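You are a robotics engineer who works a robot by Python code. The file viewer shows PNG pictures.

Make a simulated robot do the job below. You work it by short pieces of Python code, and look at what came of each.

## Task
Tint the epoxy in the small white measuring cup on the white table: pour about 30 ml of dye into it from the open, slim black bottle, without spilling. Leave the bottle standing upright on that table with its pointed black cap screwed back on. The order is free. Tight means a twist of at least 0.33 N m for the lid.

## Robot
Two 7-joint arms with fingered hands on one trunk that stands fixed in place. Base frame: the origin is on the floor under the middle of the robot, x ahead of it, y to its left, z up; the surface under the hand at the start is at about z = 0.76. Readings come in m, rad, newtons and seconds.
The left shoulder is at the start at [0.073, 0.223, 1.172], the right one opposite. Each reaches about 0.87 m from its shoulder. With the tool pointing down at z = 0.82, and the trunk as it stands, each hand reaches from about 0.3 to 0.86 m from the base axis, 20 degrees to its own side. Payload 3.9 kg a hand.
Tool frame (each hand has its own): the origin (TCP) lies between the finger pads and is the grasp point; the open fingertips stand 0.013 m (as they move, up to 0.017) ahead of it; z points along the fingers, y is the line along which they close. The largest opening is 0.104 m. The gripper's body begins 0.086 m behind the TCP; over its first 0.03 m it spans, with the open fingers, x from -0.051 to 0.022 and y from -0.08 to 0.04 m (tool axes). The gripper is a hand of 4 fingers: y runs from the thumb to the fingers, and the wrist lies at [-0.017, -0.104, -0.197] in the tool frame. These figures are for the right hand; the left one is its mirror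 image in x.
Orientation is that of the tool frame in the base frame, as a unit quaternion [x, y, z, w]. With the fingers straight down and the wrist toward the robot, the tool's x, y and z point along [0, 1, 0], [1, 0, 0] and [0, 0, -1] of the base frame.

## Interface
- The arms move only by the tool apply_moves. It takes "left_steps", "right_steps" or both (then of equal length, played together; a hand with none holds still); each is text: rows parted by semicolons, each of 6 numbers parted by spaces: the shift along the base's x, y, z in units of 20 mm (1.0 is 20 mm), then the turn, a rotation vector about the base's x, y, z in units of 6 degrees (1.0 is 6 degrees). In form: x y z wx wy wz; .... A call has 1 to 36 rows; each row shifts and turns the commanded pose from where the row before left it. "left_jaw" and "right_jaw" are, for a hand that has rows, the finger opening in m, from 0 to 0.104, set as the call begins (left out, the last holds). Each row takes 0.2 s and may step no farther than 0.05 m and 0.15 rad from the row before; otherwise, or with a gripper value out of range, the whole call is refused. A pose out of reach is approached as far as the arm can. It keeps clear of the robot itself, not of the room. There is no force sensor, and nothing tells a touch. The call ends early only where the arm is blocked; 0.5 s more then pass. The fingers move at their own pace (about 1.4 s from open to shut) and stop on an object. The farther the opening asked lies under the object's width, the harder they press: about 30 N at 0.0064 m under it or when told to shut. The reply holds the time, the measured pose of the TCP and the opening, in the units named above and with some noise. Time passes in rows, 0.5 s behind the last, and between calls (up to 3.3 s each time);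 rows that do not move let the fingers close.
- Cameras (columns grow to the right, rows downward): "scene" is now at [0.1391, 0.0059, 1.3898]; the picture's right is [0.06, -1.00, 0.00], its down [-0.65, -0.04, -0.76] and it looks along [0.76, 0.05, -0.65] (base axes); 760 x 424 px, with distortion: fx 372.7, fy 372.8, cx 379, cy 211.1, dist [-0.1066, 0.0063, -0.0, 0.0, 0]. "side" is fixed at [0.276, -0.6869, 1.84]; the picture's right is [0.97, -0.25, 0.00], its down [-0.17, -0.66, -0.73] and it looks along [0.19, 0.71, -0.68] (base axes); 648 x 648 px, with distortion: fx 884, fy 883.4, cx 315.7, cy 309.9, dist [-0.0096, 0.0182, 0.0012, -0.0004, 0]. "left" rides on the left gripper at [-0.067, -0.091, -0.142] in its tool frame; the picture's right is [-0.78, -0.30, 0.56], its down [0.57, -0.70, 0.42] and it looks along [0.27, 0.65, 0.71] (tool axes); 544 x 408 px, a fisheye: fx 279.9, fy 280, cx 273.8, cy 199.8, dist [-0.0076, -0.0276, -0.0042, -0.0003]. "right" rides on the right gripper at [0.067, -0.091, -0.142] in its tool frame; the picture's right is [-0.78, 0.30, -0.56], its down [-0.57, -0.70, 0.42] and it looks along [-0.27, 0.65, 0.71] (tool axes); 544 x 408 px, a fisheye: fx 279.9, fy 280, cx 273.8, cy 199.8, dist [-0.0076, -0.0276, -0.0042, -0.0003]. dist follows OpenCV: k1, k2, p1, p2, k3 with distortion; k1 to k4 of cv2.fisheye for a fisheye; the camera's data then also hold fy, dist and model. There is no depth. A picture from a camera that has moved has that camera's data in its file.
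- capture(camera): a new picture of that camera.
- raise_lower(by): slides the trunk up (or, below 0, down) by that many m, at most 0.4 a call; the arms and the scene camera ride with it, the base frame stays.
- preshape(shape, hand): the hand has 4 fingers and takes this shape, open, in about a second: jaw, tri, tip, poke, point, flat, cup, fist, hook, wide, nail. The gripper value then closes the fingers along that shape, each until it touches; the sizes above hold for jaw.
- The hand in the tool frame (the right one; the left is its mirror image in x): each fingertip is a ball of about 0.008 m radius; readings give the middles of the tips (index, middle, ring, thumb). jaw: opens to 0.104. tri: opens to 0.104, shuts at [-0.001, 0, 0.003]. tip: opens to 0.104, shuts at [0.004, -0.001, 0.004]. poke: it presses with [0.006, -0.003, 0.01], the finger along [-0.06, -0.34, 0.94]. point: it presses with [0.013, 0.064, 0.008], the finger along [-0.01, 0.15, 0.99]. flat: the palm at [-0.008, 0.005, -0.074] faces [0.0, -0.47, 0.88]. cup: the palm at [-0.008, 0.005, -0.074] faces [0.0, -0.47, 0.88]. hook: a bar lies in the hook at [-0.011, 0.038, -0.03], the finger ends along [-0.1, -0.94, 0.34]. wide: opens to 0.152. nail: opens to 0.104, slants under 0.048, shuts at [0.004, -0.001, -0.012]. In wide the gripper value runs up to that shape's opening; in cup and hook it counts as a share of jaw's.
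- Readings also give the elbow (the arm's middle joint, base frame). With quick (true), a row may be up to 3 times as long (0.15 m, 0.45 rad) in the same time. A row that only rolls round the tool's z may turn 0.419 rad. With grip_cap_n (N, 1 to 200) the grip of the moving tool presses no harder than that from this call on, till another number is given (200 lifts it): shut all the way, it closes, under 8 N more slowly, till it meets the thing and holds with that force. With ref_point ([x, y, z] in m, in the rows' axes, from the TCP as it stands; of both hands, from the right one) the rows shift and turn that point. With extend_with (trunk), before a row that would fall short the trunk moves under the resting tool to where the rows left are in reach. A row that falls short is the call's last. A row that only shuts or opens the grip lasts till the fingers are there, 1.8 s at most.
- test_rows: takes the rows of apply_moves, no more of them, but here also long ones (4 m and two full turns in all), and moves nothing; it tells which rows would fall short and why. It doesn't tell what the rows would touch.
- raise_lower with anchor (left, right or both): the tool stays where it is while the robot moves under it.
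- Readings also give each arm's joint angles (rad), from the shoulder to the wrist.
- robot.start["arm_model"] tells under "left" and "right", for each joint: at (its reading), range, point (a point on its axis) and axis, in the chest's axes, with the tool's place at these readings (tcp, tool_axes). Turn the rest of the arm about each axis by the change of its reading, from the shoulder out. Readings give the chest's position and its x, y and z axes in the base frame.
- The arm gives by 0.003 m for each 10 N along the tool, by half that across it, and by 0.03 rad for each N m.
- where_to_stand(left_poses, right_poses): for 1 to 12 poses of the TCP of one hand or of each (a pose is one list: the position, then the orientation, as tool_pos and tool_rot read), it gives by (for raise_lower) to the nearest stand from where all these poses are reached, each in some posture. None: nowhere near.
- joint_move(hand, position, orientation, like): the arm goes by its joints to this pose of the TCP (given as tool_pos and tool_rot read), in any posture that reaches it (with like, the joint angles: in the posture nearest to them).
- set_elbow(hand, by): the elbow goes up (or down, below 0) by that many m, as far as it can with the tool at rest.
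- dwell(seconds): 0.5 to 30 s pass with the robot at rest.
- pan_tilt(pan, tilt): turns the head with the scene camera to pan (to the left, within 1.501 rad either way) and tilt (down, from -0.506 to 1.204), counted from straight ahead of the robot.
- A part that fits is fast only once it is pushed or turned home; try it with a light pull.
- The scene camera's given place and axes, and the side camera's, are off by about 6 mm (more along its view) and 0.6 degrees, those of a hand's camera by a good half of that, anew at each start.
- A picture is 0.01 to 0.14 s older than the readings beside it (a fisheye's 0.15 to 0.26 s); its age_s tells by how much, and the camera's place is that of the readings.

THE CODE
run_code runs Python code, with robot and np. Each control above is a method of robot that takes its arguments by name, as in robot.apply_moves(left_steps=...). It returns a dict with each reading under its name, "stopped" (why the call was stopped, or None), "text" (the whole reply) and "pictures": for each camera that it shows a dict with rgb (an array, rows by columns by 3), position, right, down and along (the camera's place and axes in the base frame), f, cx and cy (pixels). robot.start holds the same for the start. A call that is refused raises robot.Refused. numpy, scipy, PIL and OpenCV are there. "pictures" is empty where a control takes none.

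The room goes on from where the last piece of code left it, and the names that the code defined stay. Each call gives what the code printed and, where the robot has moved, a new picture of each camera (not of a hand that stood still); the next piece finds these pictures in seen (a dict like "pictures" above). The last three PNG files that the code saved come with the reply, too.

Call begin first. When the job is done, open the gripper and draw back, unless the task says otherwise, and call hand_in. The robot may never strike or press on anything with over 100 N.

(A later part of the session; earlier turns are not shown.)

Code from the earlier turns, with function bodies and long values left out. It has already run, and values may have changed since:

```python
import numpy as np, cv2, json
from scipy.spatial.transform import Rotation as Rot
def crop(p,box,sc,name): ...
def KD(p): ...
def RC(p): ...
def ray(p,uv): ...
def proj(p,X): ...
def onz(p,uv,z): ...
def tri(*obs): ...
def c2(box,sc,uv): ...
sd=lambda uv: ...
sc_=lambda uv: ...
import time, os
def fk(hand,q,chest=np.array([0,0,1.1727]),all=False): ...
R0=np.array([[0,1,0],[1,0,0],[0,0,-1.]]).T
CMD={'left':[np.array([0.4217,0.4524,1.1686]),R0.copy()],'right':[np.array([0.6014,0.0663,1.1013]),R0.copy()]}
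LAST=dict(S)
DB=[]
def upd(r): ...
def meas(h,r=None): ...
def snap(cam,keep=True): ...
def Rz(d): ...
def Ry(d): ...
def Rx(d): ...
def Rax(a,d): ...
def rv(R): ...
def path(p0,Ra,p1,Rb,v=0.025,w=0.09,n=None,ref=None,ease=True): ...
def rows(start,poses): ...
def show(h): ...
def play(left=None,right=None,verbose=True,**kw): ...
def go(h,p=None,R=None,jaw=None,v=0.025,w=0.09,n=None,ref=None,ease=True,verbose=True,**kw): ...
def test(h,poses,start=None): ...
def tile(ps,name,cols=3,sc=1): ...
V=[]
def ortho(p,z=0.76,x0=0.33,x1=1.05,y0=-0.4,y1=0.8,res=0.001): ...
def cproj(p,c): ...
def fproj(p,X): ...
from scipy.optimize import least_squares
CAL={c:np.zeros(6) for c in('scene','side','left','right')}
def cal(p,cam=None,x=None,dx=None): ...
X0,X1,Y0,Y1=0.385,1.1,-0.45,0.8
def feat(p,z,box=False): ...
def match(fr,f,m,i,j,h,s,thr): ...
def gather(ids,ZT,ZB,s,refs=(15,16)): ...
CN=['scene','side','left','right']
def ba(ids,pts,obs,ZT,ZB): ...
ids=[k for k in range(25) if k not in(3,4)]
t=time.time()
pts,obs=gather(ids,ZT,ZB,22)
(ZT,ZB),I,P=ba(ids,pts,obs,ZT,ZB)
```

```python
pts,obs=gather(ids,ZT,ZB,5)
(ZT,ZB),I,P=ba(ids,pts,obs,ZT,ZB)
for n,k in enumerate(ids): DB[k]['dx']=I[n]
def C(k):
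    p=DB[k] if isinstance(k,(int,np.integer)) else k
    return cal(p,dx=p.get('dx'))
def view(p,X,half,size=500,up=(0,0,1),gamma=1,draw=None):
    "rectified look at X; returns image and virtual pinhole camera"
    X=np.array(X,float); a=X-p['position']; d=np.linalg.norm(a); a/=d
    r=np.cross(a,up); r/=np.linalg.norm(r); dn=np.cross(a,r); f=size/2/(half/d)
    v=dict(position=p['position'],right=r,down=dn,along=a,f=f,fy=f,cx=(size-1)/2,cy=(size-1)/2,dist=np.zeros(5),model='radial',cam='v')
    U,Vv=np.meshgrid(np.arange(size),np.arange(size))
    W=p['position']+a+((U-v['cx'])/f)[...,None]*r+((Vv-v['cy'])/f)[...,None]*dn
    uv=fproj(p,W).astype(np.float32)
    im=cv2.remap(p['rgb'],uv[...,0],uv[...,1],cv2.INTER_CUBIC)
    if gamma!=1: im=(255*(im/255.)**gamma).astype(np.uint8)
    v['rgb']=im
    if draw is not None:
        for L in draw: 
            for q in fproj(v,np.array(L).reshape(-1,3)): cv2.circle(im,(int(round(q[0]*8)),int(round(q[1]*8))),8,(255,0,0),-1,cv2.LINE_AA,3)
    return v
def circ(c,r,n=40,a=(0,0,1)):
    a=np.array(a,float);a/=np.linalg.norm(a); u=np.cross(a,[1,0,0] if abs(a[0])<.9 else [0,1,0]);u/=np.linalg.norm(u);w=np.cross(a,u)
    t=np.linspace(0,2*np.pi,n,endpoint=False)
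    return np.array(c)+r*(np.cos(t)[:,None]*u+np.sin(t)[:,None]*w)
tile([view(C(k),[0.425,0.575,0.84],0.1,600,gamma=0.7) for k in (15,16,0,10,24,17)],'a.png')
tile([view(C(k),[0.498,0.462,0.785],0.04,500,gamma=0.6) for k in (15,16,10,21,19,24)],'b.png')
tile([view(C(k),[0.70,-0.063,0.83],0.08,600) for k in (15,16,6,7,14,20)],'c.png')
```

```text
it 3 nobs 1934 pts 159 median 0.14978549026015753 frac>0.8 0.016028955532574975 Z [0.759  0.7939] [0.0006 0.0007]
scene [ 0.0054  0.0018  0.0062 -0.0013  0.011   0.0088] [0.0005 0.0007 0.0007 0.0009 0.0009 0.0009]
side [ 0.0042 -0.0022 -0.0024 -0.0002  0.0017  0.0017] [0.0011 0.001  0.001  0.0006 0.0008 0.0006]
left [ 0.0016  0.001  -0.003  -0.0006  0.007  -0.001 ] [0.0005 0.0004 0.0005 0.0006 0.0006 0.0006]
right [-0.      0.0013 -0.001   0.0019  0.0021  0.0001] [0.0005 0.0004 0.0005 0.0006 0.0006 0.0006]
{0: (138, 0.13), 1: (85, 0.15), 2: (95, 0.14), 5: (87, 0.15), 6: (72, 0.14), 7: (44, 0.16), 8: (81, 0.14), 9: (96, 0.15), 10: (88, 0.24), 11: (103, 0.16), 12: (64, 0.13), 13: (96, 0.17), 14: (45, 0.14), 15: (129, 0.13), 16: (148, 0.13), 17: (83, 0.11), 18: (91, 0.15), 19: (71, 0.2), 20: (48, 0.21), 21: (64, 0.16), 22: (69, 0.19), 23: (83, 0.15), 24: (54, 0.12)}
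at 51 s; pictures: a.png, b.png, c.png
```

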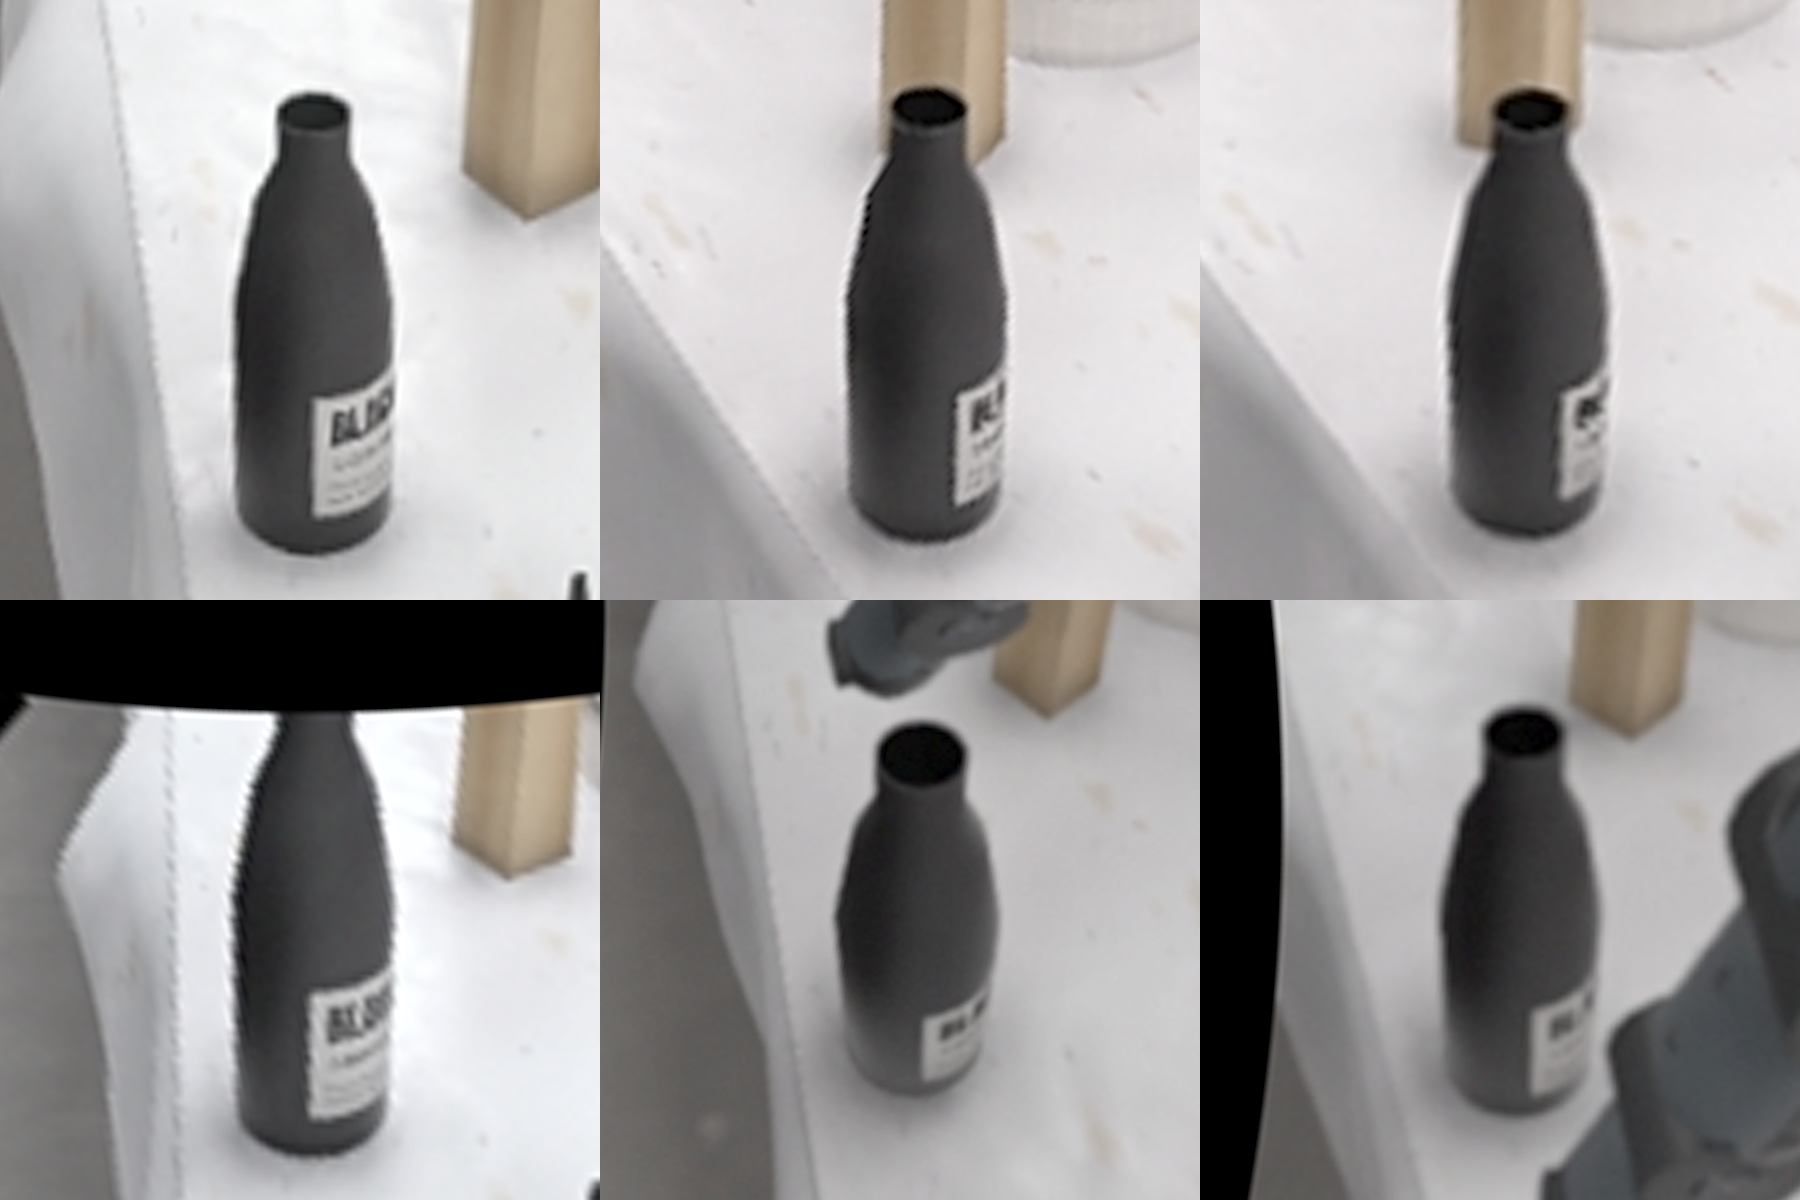

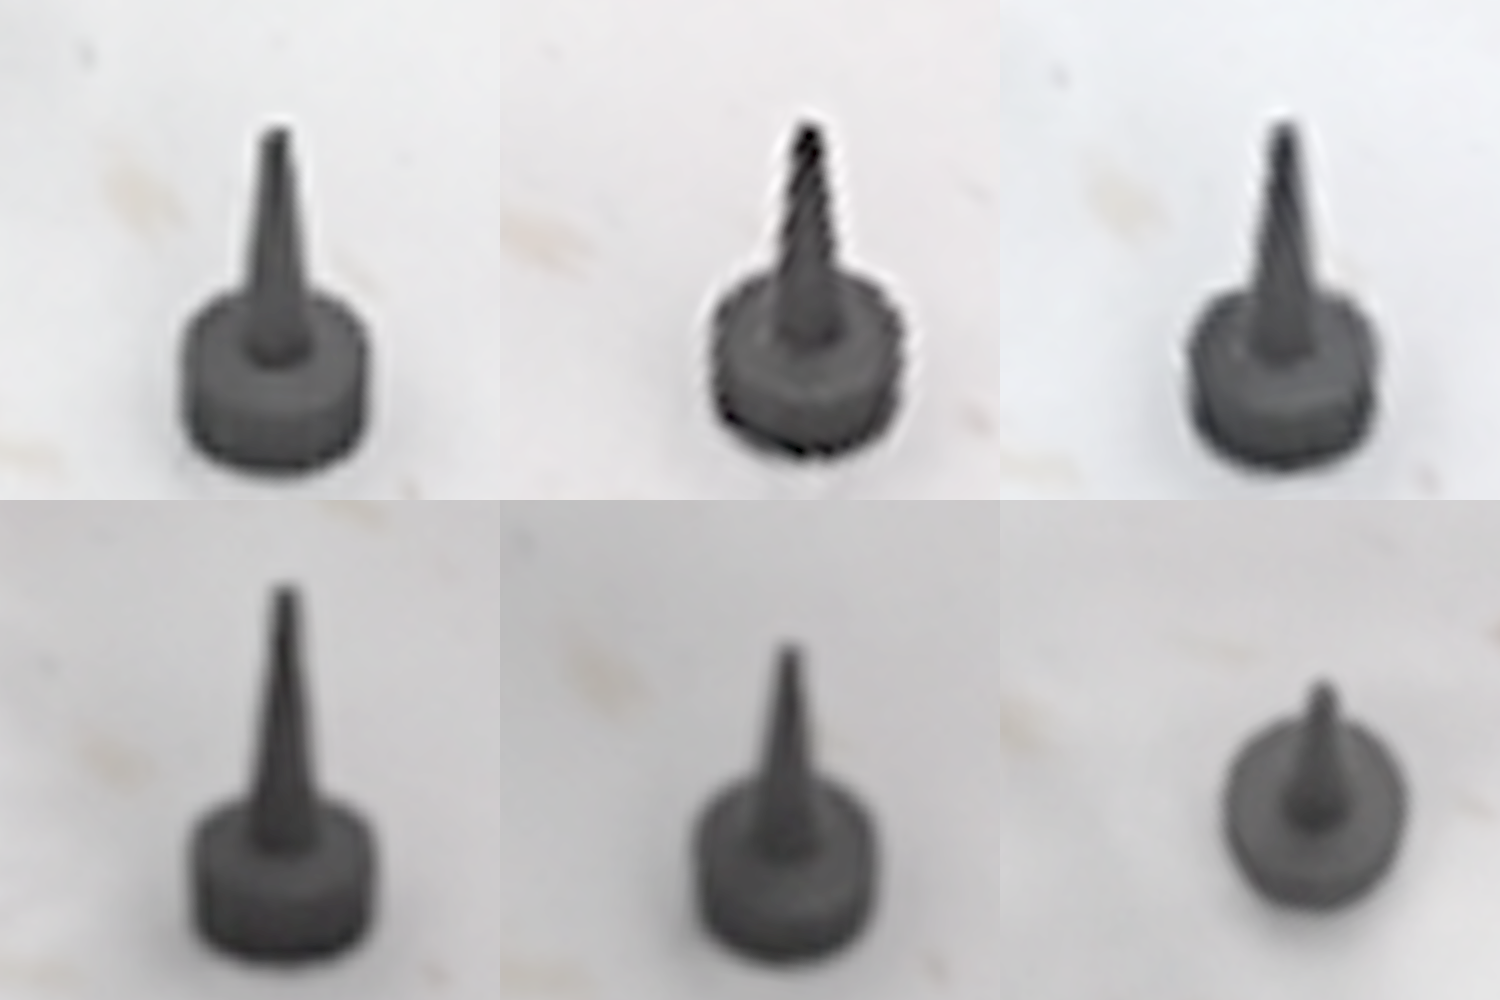

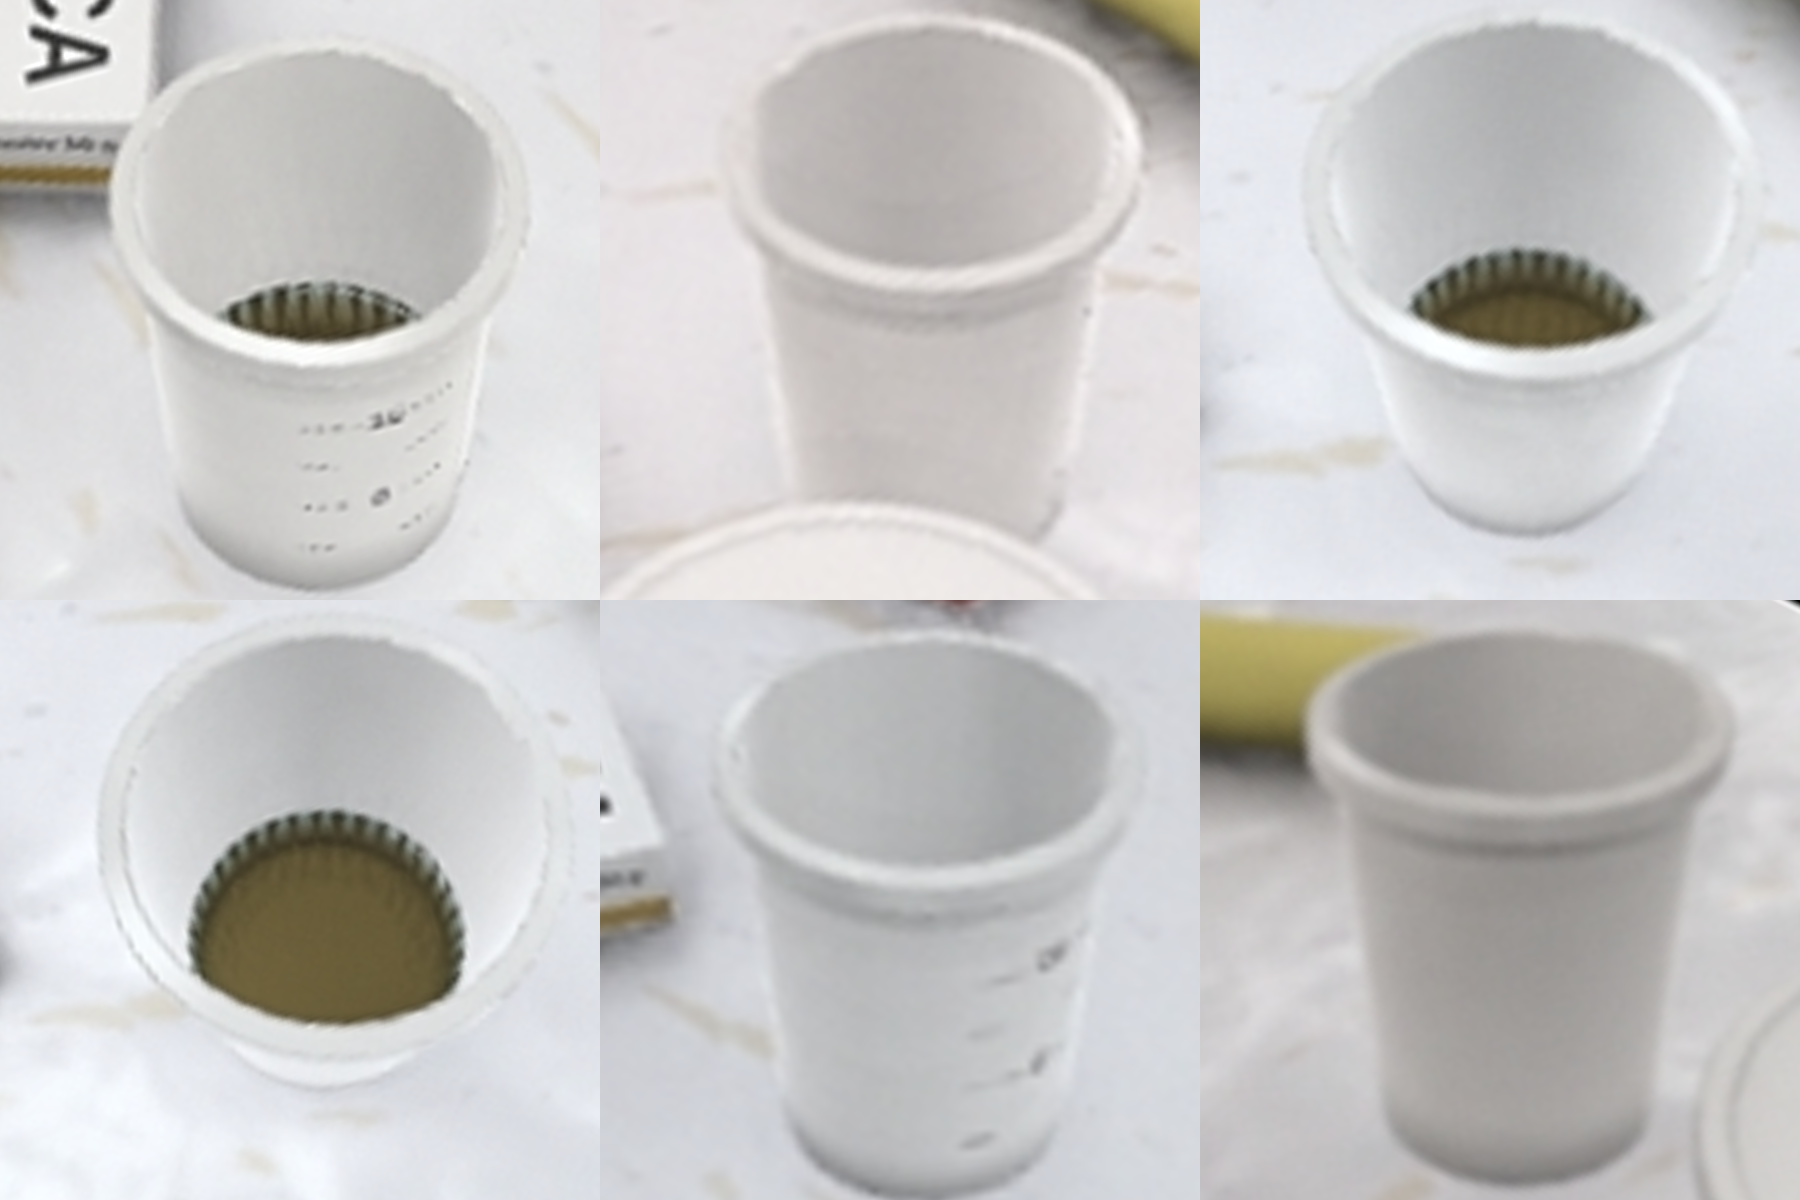

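```python
def outline(v,seed,thr=None,step=6):
    g=v['rgb'].astype(np.float32).max(2); g=cv2.GaussianBlur(g,(0,0),1.5)
    if thr is None: thr=(np.percentile(g,80)+35)/2
    m=(g<thr).astype(np.uint8)
    n,lab=cv2.connectedComponents(m); s=fproj(v,seed); m=(lab==lab[int(s[1]),int(s[0])]).astype(np.uint8)
    c=max(cv2.findContours(m,cv2.RETR_EXTERNAL,cv2.CHAIN_APPROX_NONE)[0],key=len)[:,0].astype(float)
    return c[::step]
def sdist(o,d,base,prof,axis=None):
    "signed tangent distance of rays to a solid of revolution; prof = [(h,r)]"
    prof=np.array(prof); hs=np.unique(np.r_[np.linspace(prof[0,0],prof[-1,0],120),prof[:,0]]); rs=np.interp(hs,prof[:,0],prof[:,1])
    o=o-base
    if axis is not None:
        axis=np.array(axis)/np.linalg.norm(axis); u=np.cross([0,1,0] if abs(axis[1])<.8 else [1,0,0],axis);u/=np.linalg.norm(u); M=np.array([u,np.cross(axis,u),axis]); o=M@o; d=d@M.T
    t=(hs[None,:]-o[2])/d[:,2:3]; x=o[0]+t*d[:,0:1]; y=o[1]+t*d[:,1:2]; rho=np.hypot(x,y)
    k=np.argmin(rho-rs,1); i=np.arange(len(d)); n=np.stack([x[i,k],y[i,k]],1)/rho[i,k][:,None]
    along=(n*d[:,:2]).sum(1)
    return (rho-rs)[i,k]*np.abs(d[:,2])/np.sqrt(d[:,2]**2+along**2)
O=[]
for k in (15,16,0,24,17,23):
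    v=view(C(k),[0.428,0.575,0.84],0.1,600); c=outline(v,[0.428,0.575,0.85],thr=110); O.append((v,ray(v,c)))
def bprof(x): return [(0,x[3]-0.002),(0.003,x[3]),(x[4],x[3]),(x[5],x[6]),(x[7],x[8]),(x[9],x[8])]
f=lambda x:np.concatenate([sdist(v['position'],d,[x[0],x[1],ZT],bprof(x)) for v,d in O])*1000
s=least_squares(f,[0.428,0.572,0,0.026,0.1,0.138,0.019,0.15,0.012,0.165],loss='cauchy',f_scale=0.5,diff_step=1e-3,x_scale=0.01); print('bottle',s.x,np.median(abs(s.fun)))
BOT=np.array([s.x[0],s.x[1],ZT]); BP=bprof(s.x)
tile([view(C(k),[0.428,0.575,0.84],0.1,600,gamma=.7,draw=[circ(BOT+[0,0,h],r) for h,r in BP]) for k in (15,16,24)],'a.png')
O=[]
for k in (15,16,0,10,21,19,24,23,17,9):
    v=view(C(k),[0.498,0.457,0.785],0.04,400); c=outline(v,[0.498,0.457,0.768],step=4); O.append((v,ray(v,c)))
def cprof(x): return [(0,x[2]),(x[3],x[2]),(x[3]+.0005,x[4]),(x[5],x[6])]
f=lambda x:np.concatenate([sdist(v['position'],d,[x[0],x[1],x[7]],cprof(x)) for v,d in O])*1000
s=least_squares(f,[0.498,0.457,0.015,0.015,0.005,0.06,0.002,ZT],loss='cauchy',f_scale=0.5,diff_step=1e-4,x_scale=0.01); print('cap',s.x,np.median(abs(s.fun)))
CAP=np.array([s.x[0],s.x[1],s.x[7]]); CP=cprof(s.x)
# cup from hand-picked rim points (inner rim edge / outer rim edge)
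vs={k:view(C(k),[0.70,-0.063,0.83],0.08,600) for k in (15,16,6,7,14,20)}
off={15:(0,0),16:(600,0),6:(1200,0),7:(0,600),14:(600,600),20:(1200,600)}
inner={15:[(325,52),(140,200),(497,200),(320,338),(200,295),(440,295),(455,92),(200,88)],16:[(940,25),(755,135),(1115,145),(930,267),(800,228),(1070,228)],6:[(1530,22),(1335,190),(1733,190),(1530,348),(1400,308),(1660,310)],7:[(340,635),(127,830),(547,850),(335,1024),(190,975),(480,970)],14:[(935,640),(745,760),(1115,755),(930,863)],20:[(1520,632),(1335,720),(1703,720),(1520,795)]}
def f(x):
    return np.concatenate([np.hypot(*(onz(vs[k],np.array(u)-off[k],x[2])[:,:2]-x[:2]).T)-x[3] for k,u in inner.items()])*1000
s=least_squares(f,[0.7,-0.066,0.875,0.048]); print('cup rim',s.x,np.std(s.fun)); CUP=s.x[:3].copy(); CUPR=s.x[3]
liq={15:[(320,282),(225,315),(418,317),(270,289),(370,289)],6:[(1530,249),(1412,305),(1648,315),(1460,265),(1600,265)],7:[(328,811),(188,940),(466,940),(230,850),(425,850)]}
def f(x):
    return np.concatenate([np.hypot(*(onz(vs[k],np.array(u)-off[k],x[2])[:,:2]-x[:2]).T)-x[3] for k,u in liq.items()])*1000
s=least_squares(f,[0.7,-0.066,0.785,0.036]); print('liquid',s.x,np.std(s.fun)); LQ=s.x
tile([view(C(k),[0.70,-0.063,0.83],0.08,600,draw=[circ(CUP,CUPR),circ(LQ[:3],LQ[3])]) for k in (15,6,7,8,5,20)],'b.png')
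```

```text
bottle [ 0.4273  0.561  -0.7568  0.026   0.0912  0.1677  0.0127  0.1527  0.0128  0.1339] 0.570282730863471
cap [0.4998 0.4503 0.0154 0.0147 0.0064 0.0597 0.002  0.7591] 0.18344582919916302
cup rim [ 0.7009 -0.0709  0.8842  0.0467] 0.9602907510970248
liquid [ 0.7008 -0.0714  0.7918  0.0405] 0.5908665868396321
at 51 s; pictures: a.png, b.png
```

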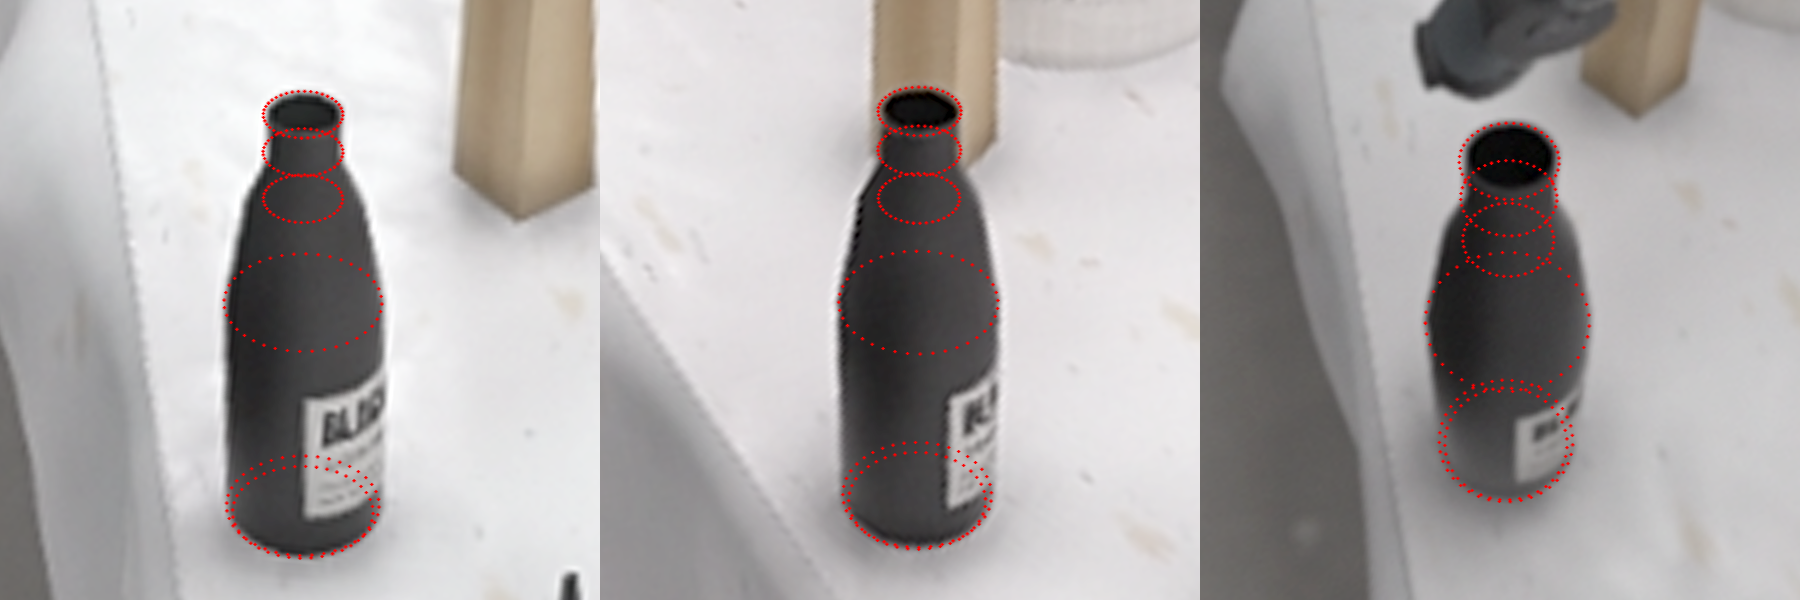

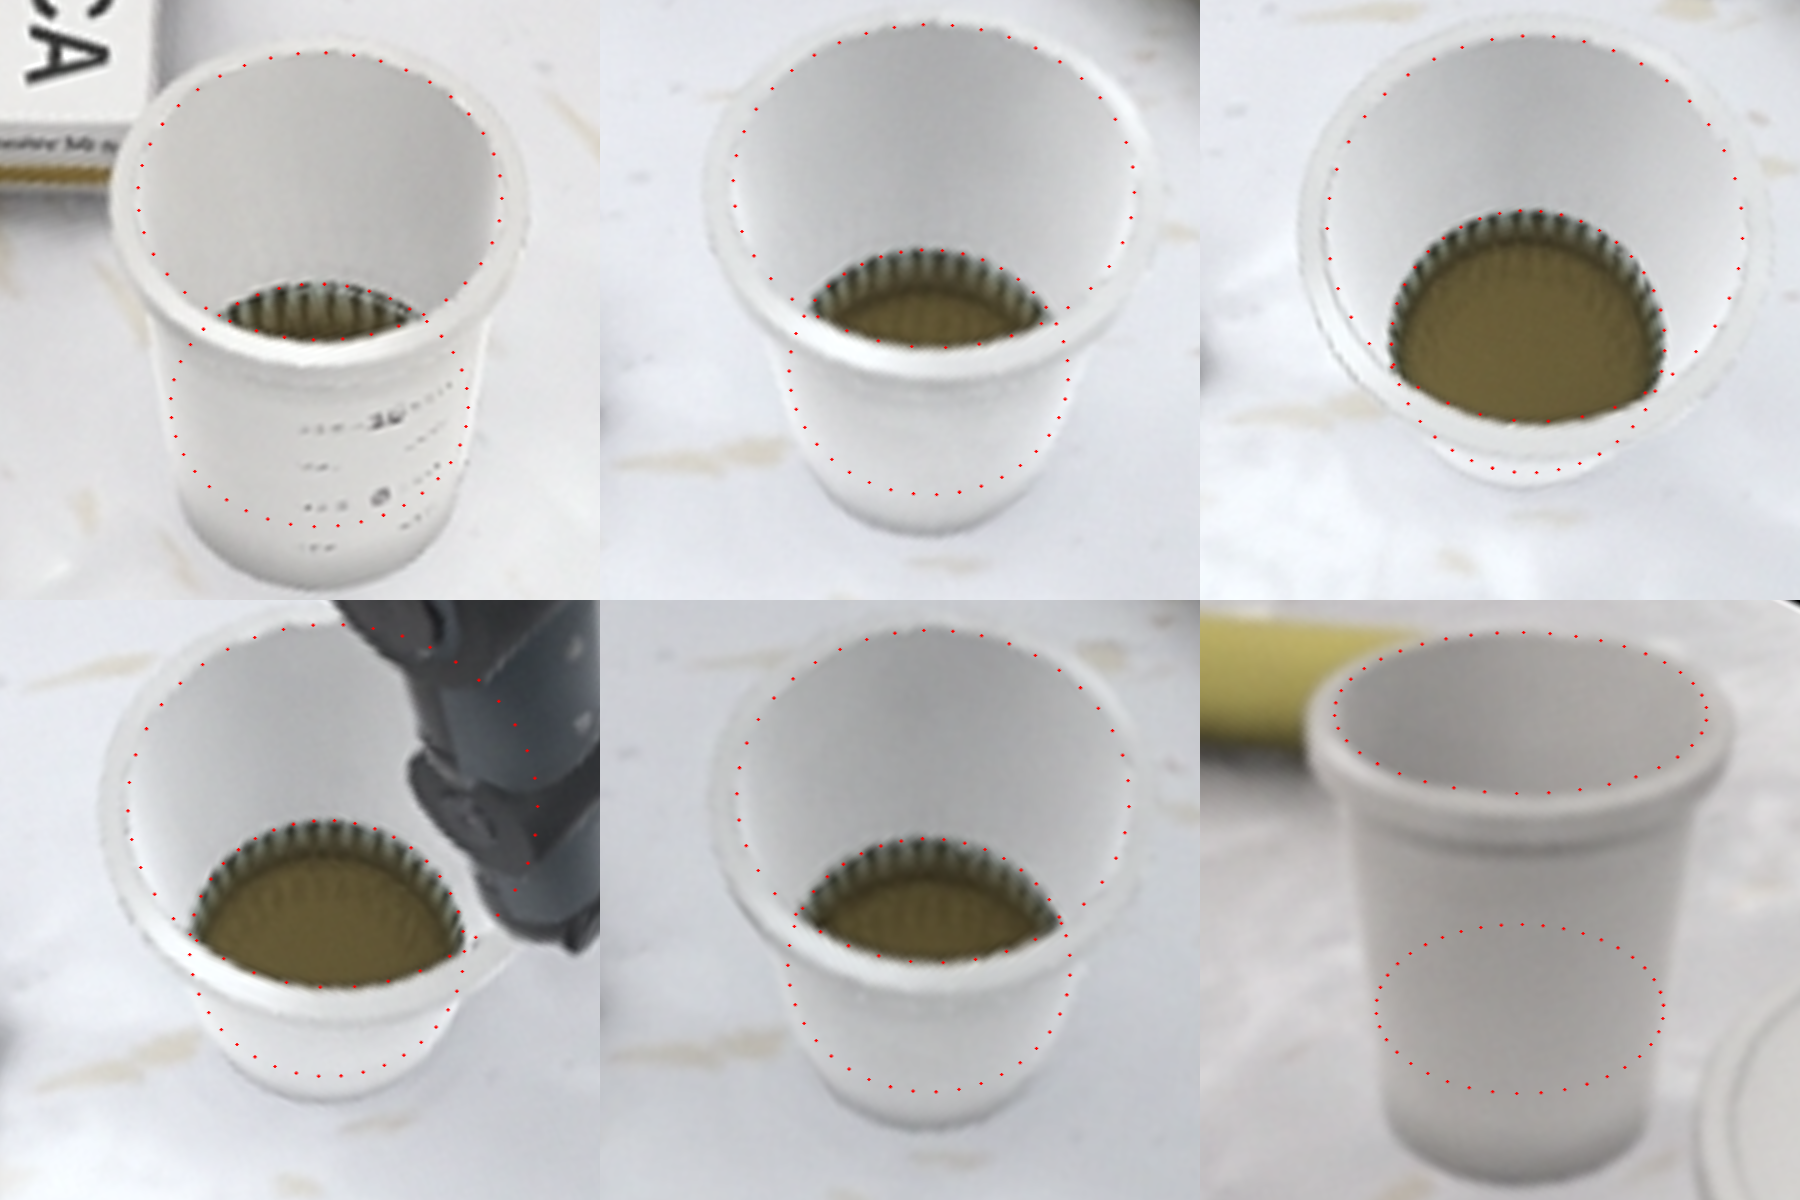

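```python
O=[]
for k in (15,16,0,24,17,23):
    v=view(C(k),[0.428,0.561,0.84],0.1,600); c=outline(v,[0.428,0.561,0.85],thr=110); O.append((v,ray(v,c)))
HS=[0.091,0.105,0.12,0.13,0.138,0.145,0.152]
def bprof(x): return [(0,x[3]-0.002),(0.003,x[3])]+[(h,r) for h,r in zip(HS,x[4:11])]+[(x[2],x[11])]
f=lambda x:np.concatenate([sdist(v['position'],d,[x[0],x[1],ZT],bprof(x)) for v,d in O])*1000
s=least_squares(f,[0.4273,0.561,0.1675,0.026,0.026,0.024,0.022,0.02,0.018,0.015,0.012,0.012],loss='cauchy',f_scale=0.5,diff_step=1e-4,x_scale=0.01); print('bottle',s.x,np.median(abs(s.fun)))
BOT=np.array([s.x[0],s.x[1],ZT]); BP=bprof(s.x)
tile([view(C(k),[0.428,0.561,0.84],0.1,600,gamma=.7,draw=[circ(BOT+[0,0,h],r) for h,r in BP]) for k in (15,16,24)],'a.png')
go('left',[0.50,0.42,1.0],Rz(15)@R0)
r=upd(robot.preshape(shape='tri',hand='left')); print(r['left_width'],r['left_fingertips'])
for w in (0.06,0.045,0.035,0.03,0.025,0.055):
    r=go('left',jaw=w,n=3,verbose=False); print(w,r['left_width'],r['left_fingertips'])
```

```text
bottle [ 0.4275  0.5612  0.1679  0.0263  0.0258  0.0236  0.021   0.0195 -0.0108  0.014   0.0115  0.0124] 0.524425971834183
left pos [0.5006 0.422  0.9992] err mm [ 0.6  2.  -0.8] rot err [-0.0012 -0.0016  0.002 ] w 0.1038 q [-0.606, 1.686, 0.499, 2.215, 1.107, -0.997, 0.986] elb [0.054, 0.5114, 1.2166] chest z 1.1716 t 52.8
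0.1039 [[-0.0122, 0.0586, 0.0021], [0.011, 0.0593, 0.0048], [0.0303, -0.0077, -0.0491], [-0.0002, -0.0599, 0.0006]]
0.06 0.0601 [[-0.01, 0.0377, 0.0042], [0.011, 0.0379, 0.0039], [0.029, -0.0068, -0.0535], [0.0001, -0.0392, 0.0031]]
0.045 0.0437 [[-0.0099, 0.0297, 0.0035], [0.0114, 0.0299, 0.0041], [0.029, -0.0068, -0.0535], [-0.0002, -0.03, 0.0028]]
0.035 0.0346 [[-0.0083, 0.025, 0.0039], [0.0109, 0.0255, 0.004], [0.029, -0.0068, -0.0535], [-0.0003, -0.0246, 0.0014]]
0.03 0.0301 [[-0.0087, 0.0222, 0.0037], [0.0111, 0.0229, 0.0032], [0.029, -0.0068, -0.0535], [-0.0002, -0.0233, 0.0028]]
0.025 0.0232 [[-0.0087, 0.0197, 0.003], [0.0103, 0.0203, 0.0049], [0.0291, -0.0081, -0.0536], [0.0, -0.0202, 0.0034]]
0.055 0.0543 [[-0.0101, 0.035, 0.0037], [0.0106, 0.0353, 0.0038], [0.0291, -0.0081, -0.0536], [-0.0002, -0.0359, 0.0024]]
at 62 s; pictures: scene, left, side, a.png
```

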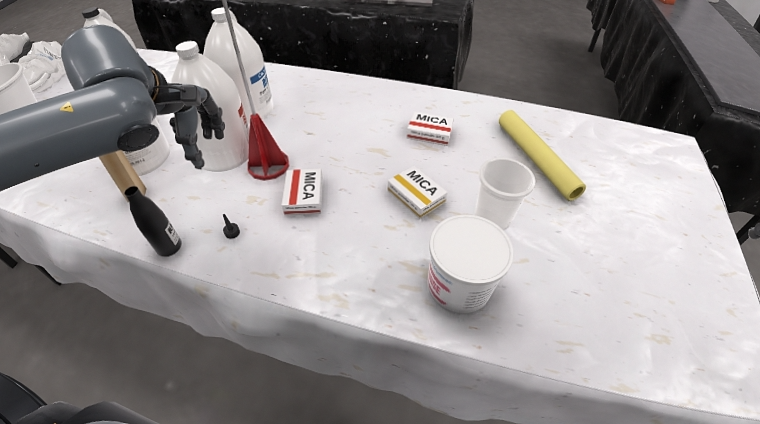

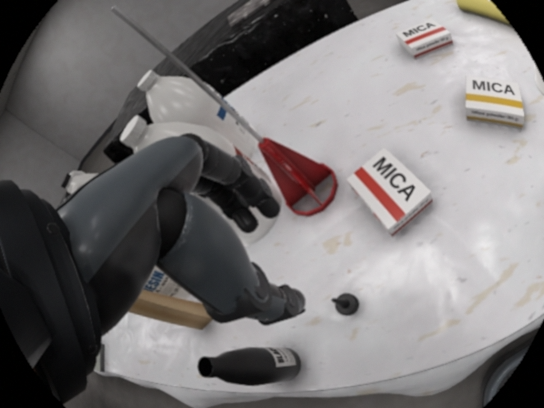

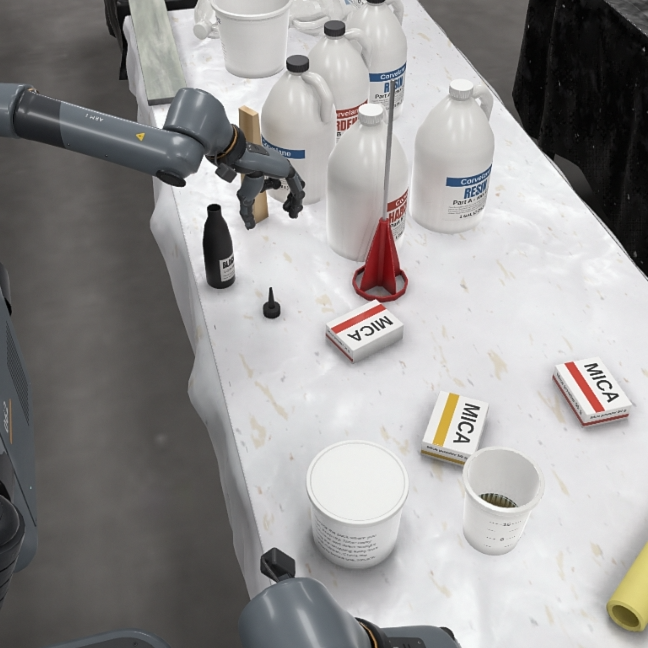

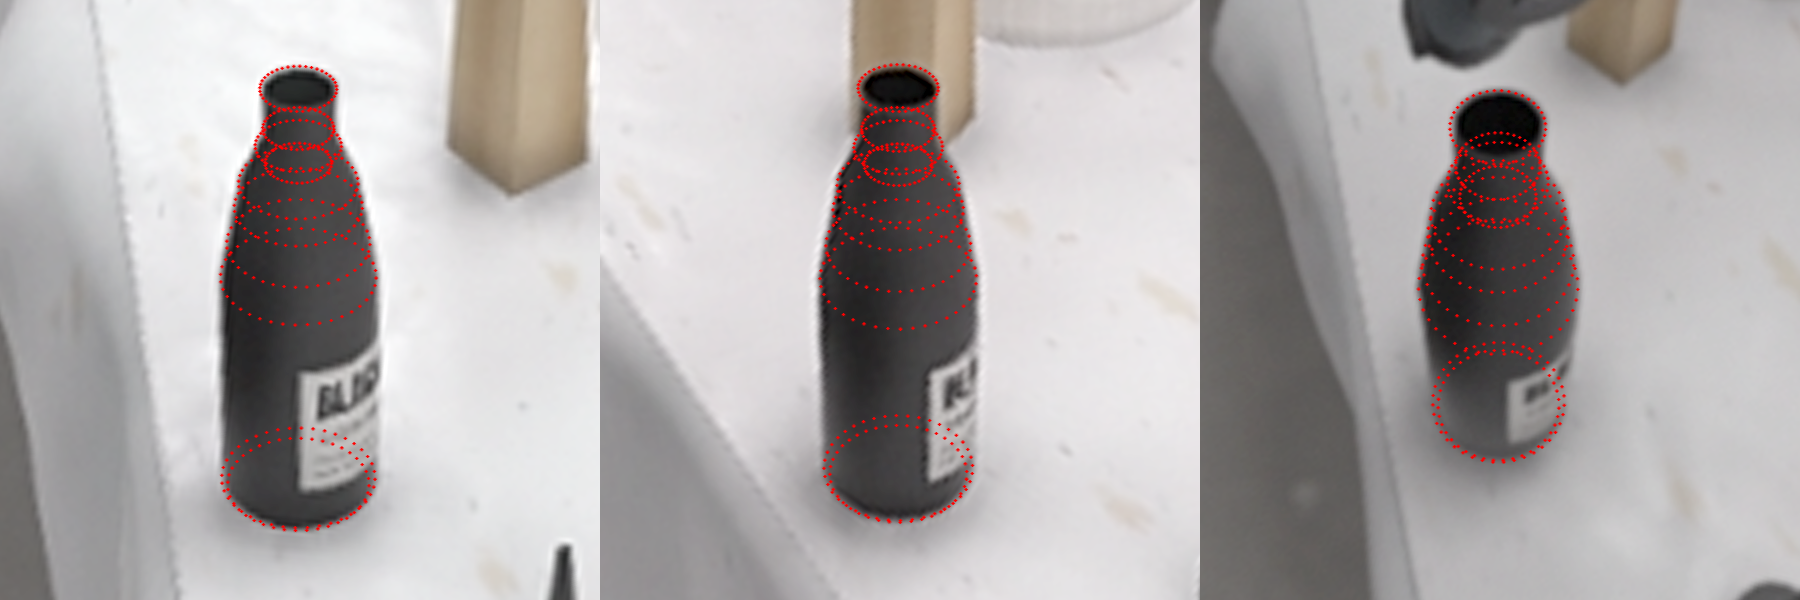

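```python
BP=[(0,0.024),(0.003,0.026),(0.091,0.026),(0.105,0.0236),(0.12,0.0212),(0.13,0.0195),(0.145,0.014),(0.152,0.012),(0.1675,0.012)]
def avg(h,n=4):
    P=[];Q=[]
    for i in range(n):
        r=upd(robot.capture(camera=h)); p=r['pictures'][h]; P.append(r[h+'_tool_pos']); Q.append(r[h+'_tool_rot'])
    return np.mean(P,0),Rot.from_quat(Q).mean().as_matrix()
def settle(h,p,R,tol=0.0007,rt=0.004,it=3,g=0.8):
    p=np.array(p,float)
    for i in range(it):
        pm,Rm=meas(h); e=p-pm; er=rv(R@Rm.T)
        if np.linalg.norm(e)<tol and np.linalg.norm(er)<rt: break
        assert np.linalg.norm(e)<0.01
        go(h,CMD[h][0]+g*e,Rot.from_rotvec(g*er).as_matrix()@CMD[h][1],n=2,verbose=False)
    pm,Rm=meas(h); print(h,'settled err mm',np.round((pm-p)*1000,1),'rot',np.round(rv(Rm@R.T),4))
def segd(a,b,c,d):
    s=np.linspace(0,1,30)[:,None]
    return np.min(np.linalg.norm((a+(b-a)*s)[:,None]-(c+(d-c)*s)[None],axis=2))
def armclear(h,c,d):
    q=LAST[h+'_joint angles']; pos,R,pts,ax=fk(h,q,np.array(LAST['chest position']),True)
    print('fk err',pos-LAST[h+'_tool_pos'],'wrist',pts[5],'dist forearm',segd(pts[4],pts[5],c,d),'wrist-tcp',segd(pts[5],pos,c,d))
RCP=Rz(15)@R0
go('left',[CAP[0],CAP[1],0.88],RCP); armclear('left',BOT,BOT+[0,0,.168])
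go('left',[CAP[0],CAP[1],0.835],RCP); armclear('left',BOT,BOT+[0,0,.168])
settle('left',[CAP[0],CAP[1],0.835],RCP)
def tips(h,r=None):
    r=r or LAST; p,R=meas(h,r); return p+np.array(r[h+'_fingertips'])@R.T
def look(h,X,half,cams=('left','side','scene'),size=600,gamma=0.7,extra=[],name='a.png'):
    vs=[]; ps=[]
    for c in cams:
        p=snap(c); ps.append(p); vs.append(view(C(p),X,half,size,gamma=gamma,draw=[tips(h)]+extra))
    tile(vs,name,cols=min(3,len(cams)) if len(cams)!=4 else 2); return ps
ps=look('left',CAP+[0,0,0.05],0.07,extra=[circ(CAP+[0,0,.0147],.0154)])
```

```text
left pos [0.4993 0.45   0.8804] err mm [-0.5 -0.3  0.4] rot err [-0.0012 -0.0016  0.002 ] w 0.0541 q [-0.724, 2.032, 0.073, 2.051, 0.689, -0.447, 1.511] elb [0.1097, 0.4905, 1.2781] chest z 1.1713 t 63.7
fk err [ 0.0009  0.0007 -0.001 ] wrist [0.3949 0.4397 1.076 ] dist forearm 0.19504479170759884 wrist-tcp 0.12151240158167473
left pos [0.5019 0.4485 0.8335] err mm [ 2.1 -1.8 -1.5] rot err [-0.     0.     0.002] w 0.0541 q [-1.152, 2.182, 0.305, 1.892, 0.274, -0.311, 2.002] elb [0.1495, 0.4763, 1.2759] chest z 1.1722 t 64.7
fk err [-0.0034 -0.0001  0.0003] wrist [0.393  0.4377 1.0303] dist forearm 0.16468311198142496 wrist-tcp 0.11974062263653781
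left settled err mm [ 0.3 -0.2  0.2] rot [0.    0.    0.002]
at 66 s; pictures: scene, left, side, a.png
```

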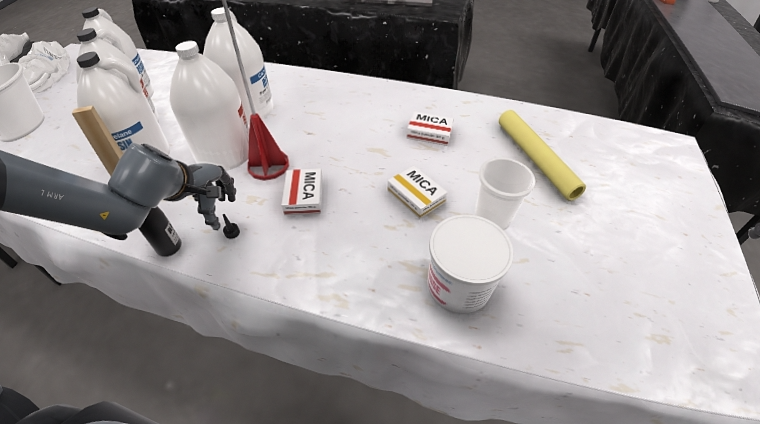

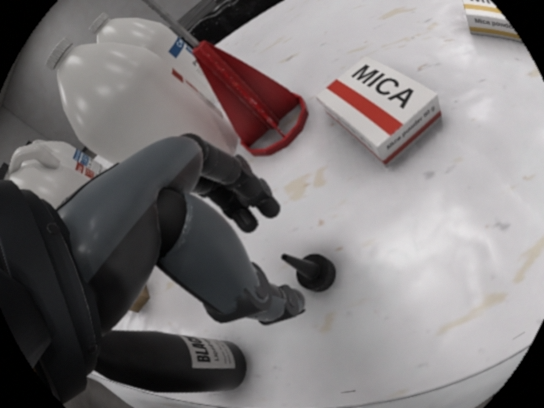

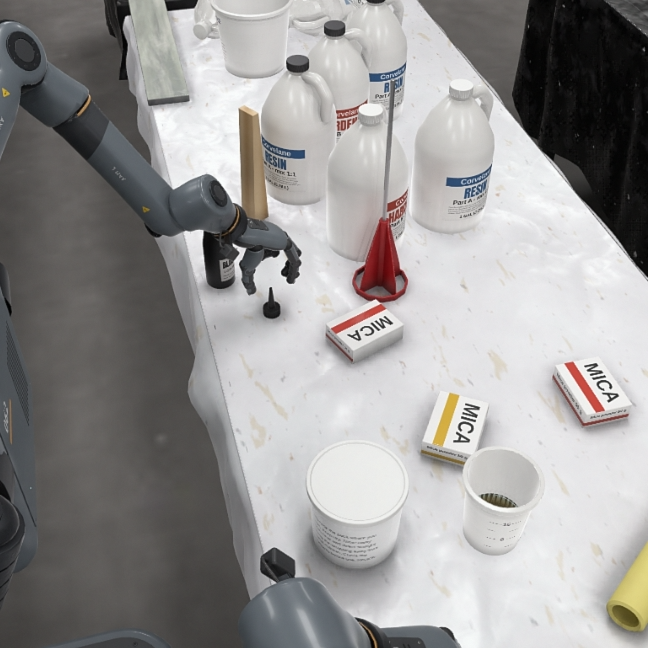

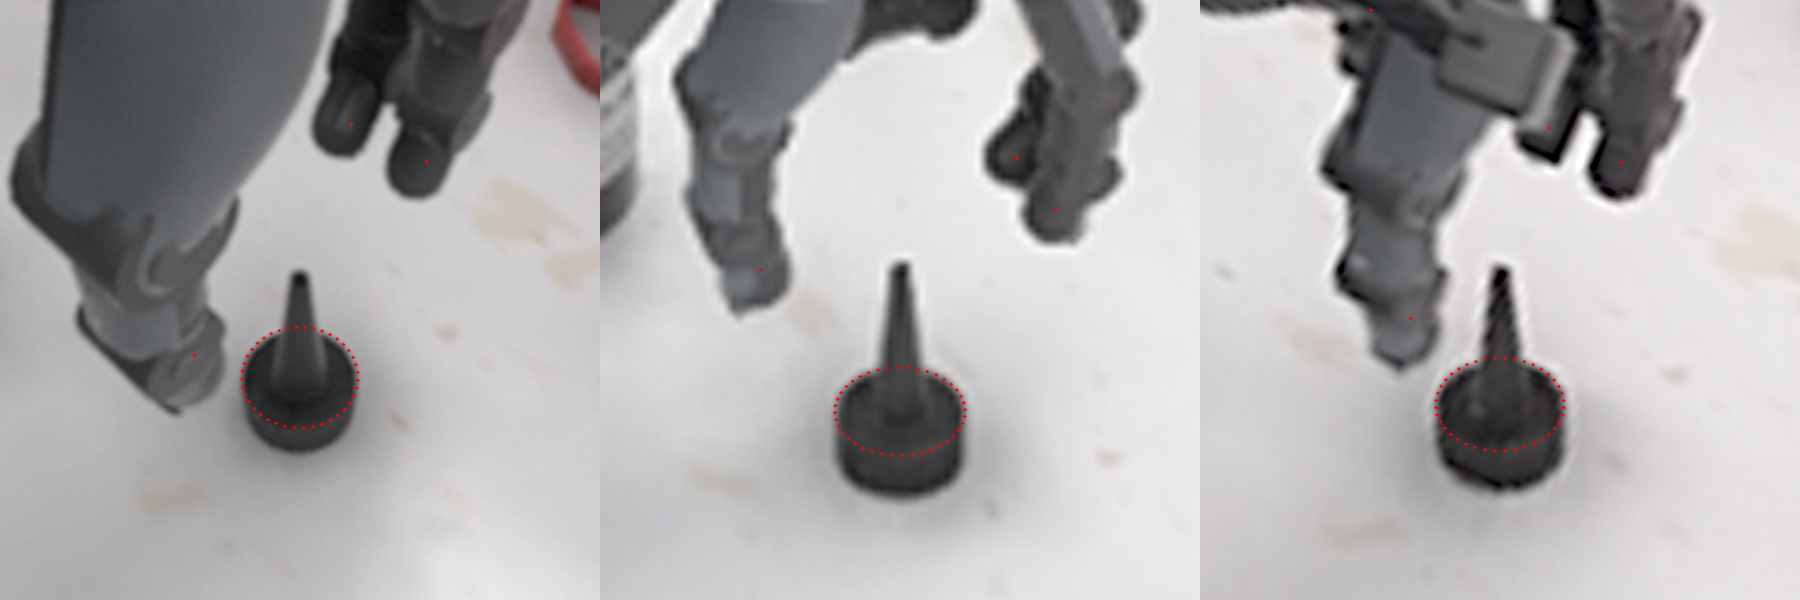

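```python
go('left',CMD['left'][0]+[0,0,-0.05],jaw=0.048,v=0.01); armclear('left',BOT,BOT+[0,0,.168])
settle('left',[CAP[0],CAP[1],0.785],RCP); print(LAST['left_fingertips'])
go('left',CMD['left'][0]+[0,0,-0.0115],v=0.004); print(LAST['left_fingertips']); print(tips('left'))
ps=look('left',CAP+[0,0,0.02],0.05,extra=[circ(CAP+[0,0,.0147],.0154)])
```

```text
left pos [0.4998 0.4514 0.8042] err mm [ 0.9  0.4 19.2] rot err [ 0.0018 -0.0009 -0.0004] w 0.048 q [-1.162, 2.424, 0.141, 1.688, -0.515, -0.175, 3.005] elb [0.2027, 0.4442, 1.2861] chest z 1.1722 t 67.6
fk err [-0.0025 -0.0011 -0.0001] wrist [0.3925 0.4395 1.001 ] dist forearm 0.14664736310761362 wrist-tcp 0.11750146211679036
Traceback (most recent call last):
  File "code13", line 3, in <module>
    settle('left',[CAP[0],CAP[1],0.785],RCP); print(LAST['left_fingertips'])
    ~~~~~~^^^^^^^^^^^^^^^^^^^^^^^^^^^^^^^^^^
  File "code12", line 13, in settle
    assert np.linalg.norm(e)<0.01
           ^^^^^^^^^^^^^^^^^^^^^^
AssertionError
at 68 s; pictures: scene, left, side
```

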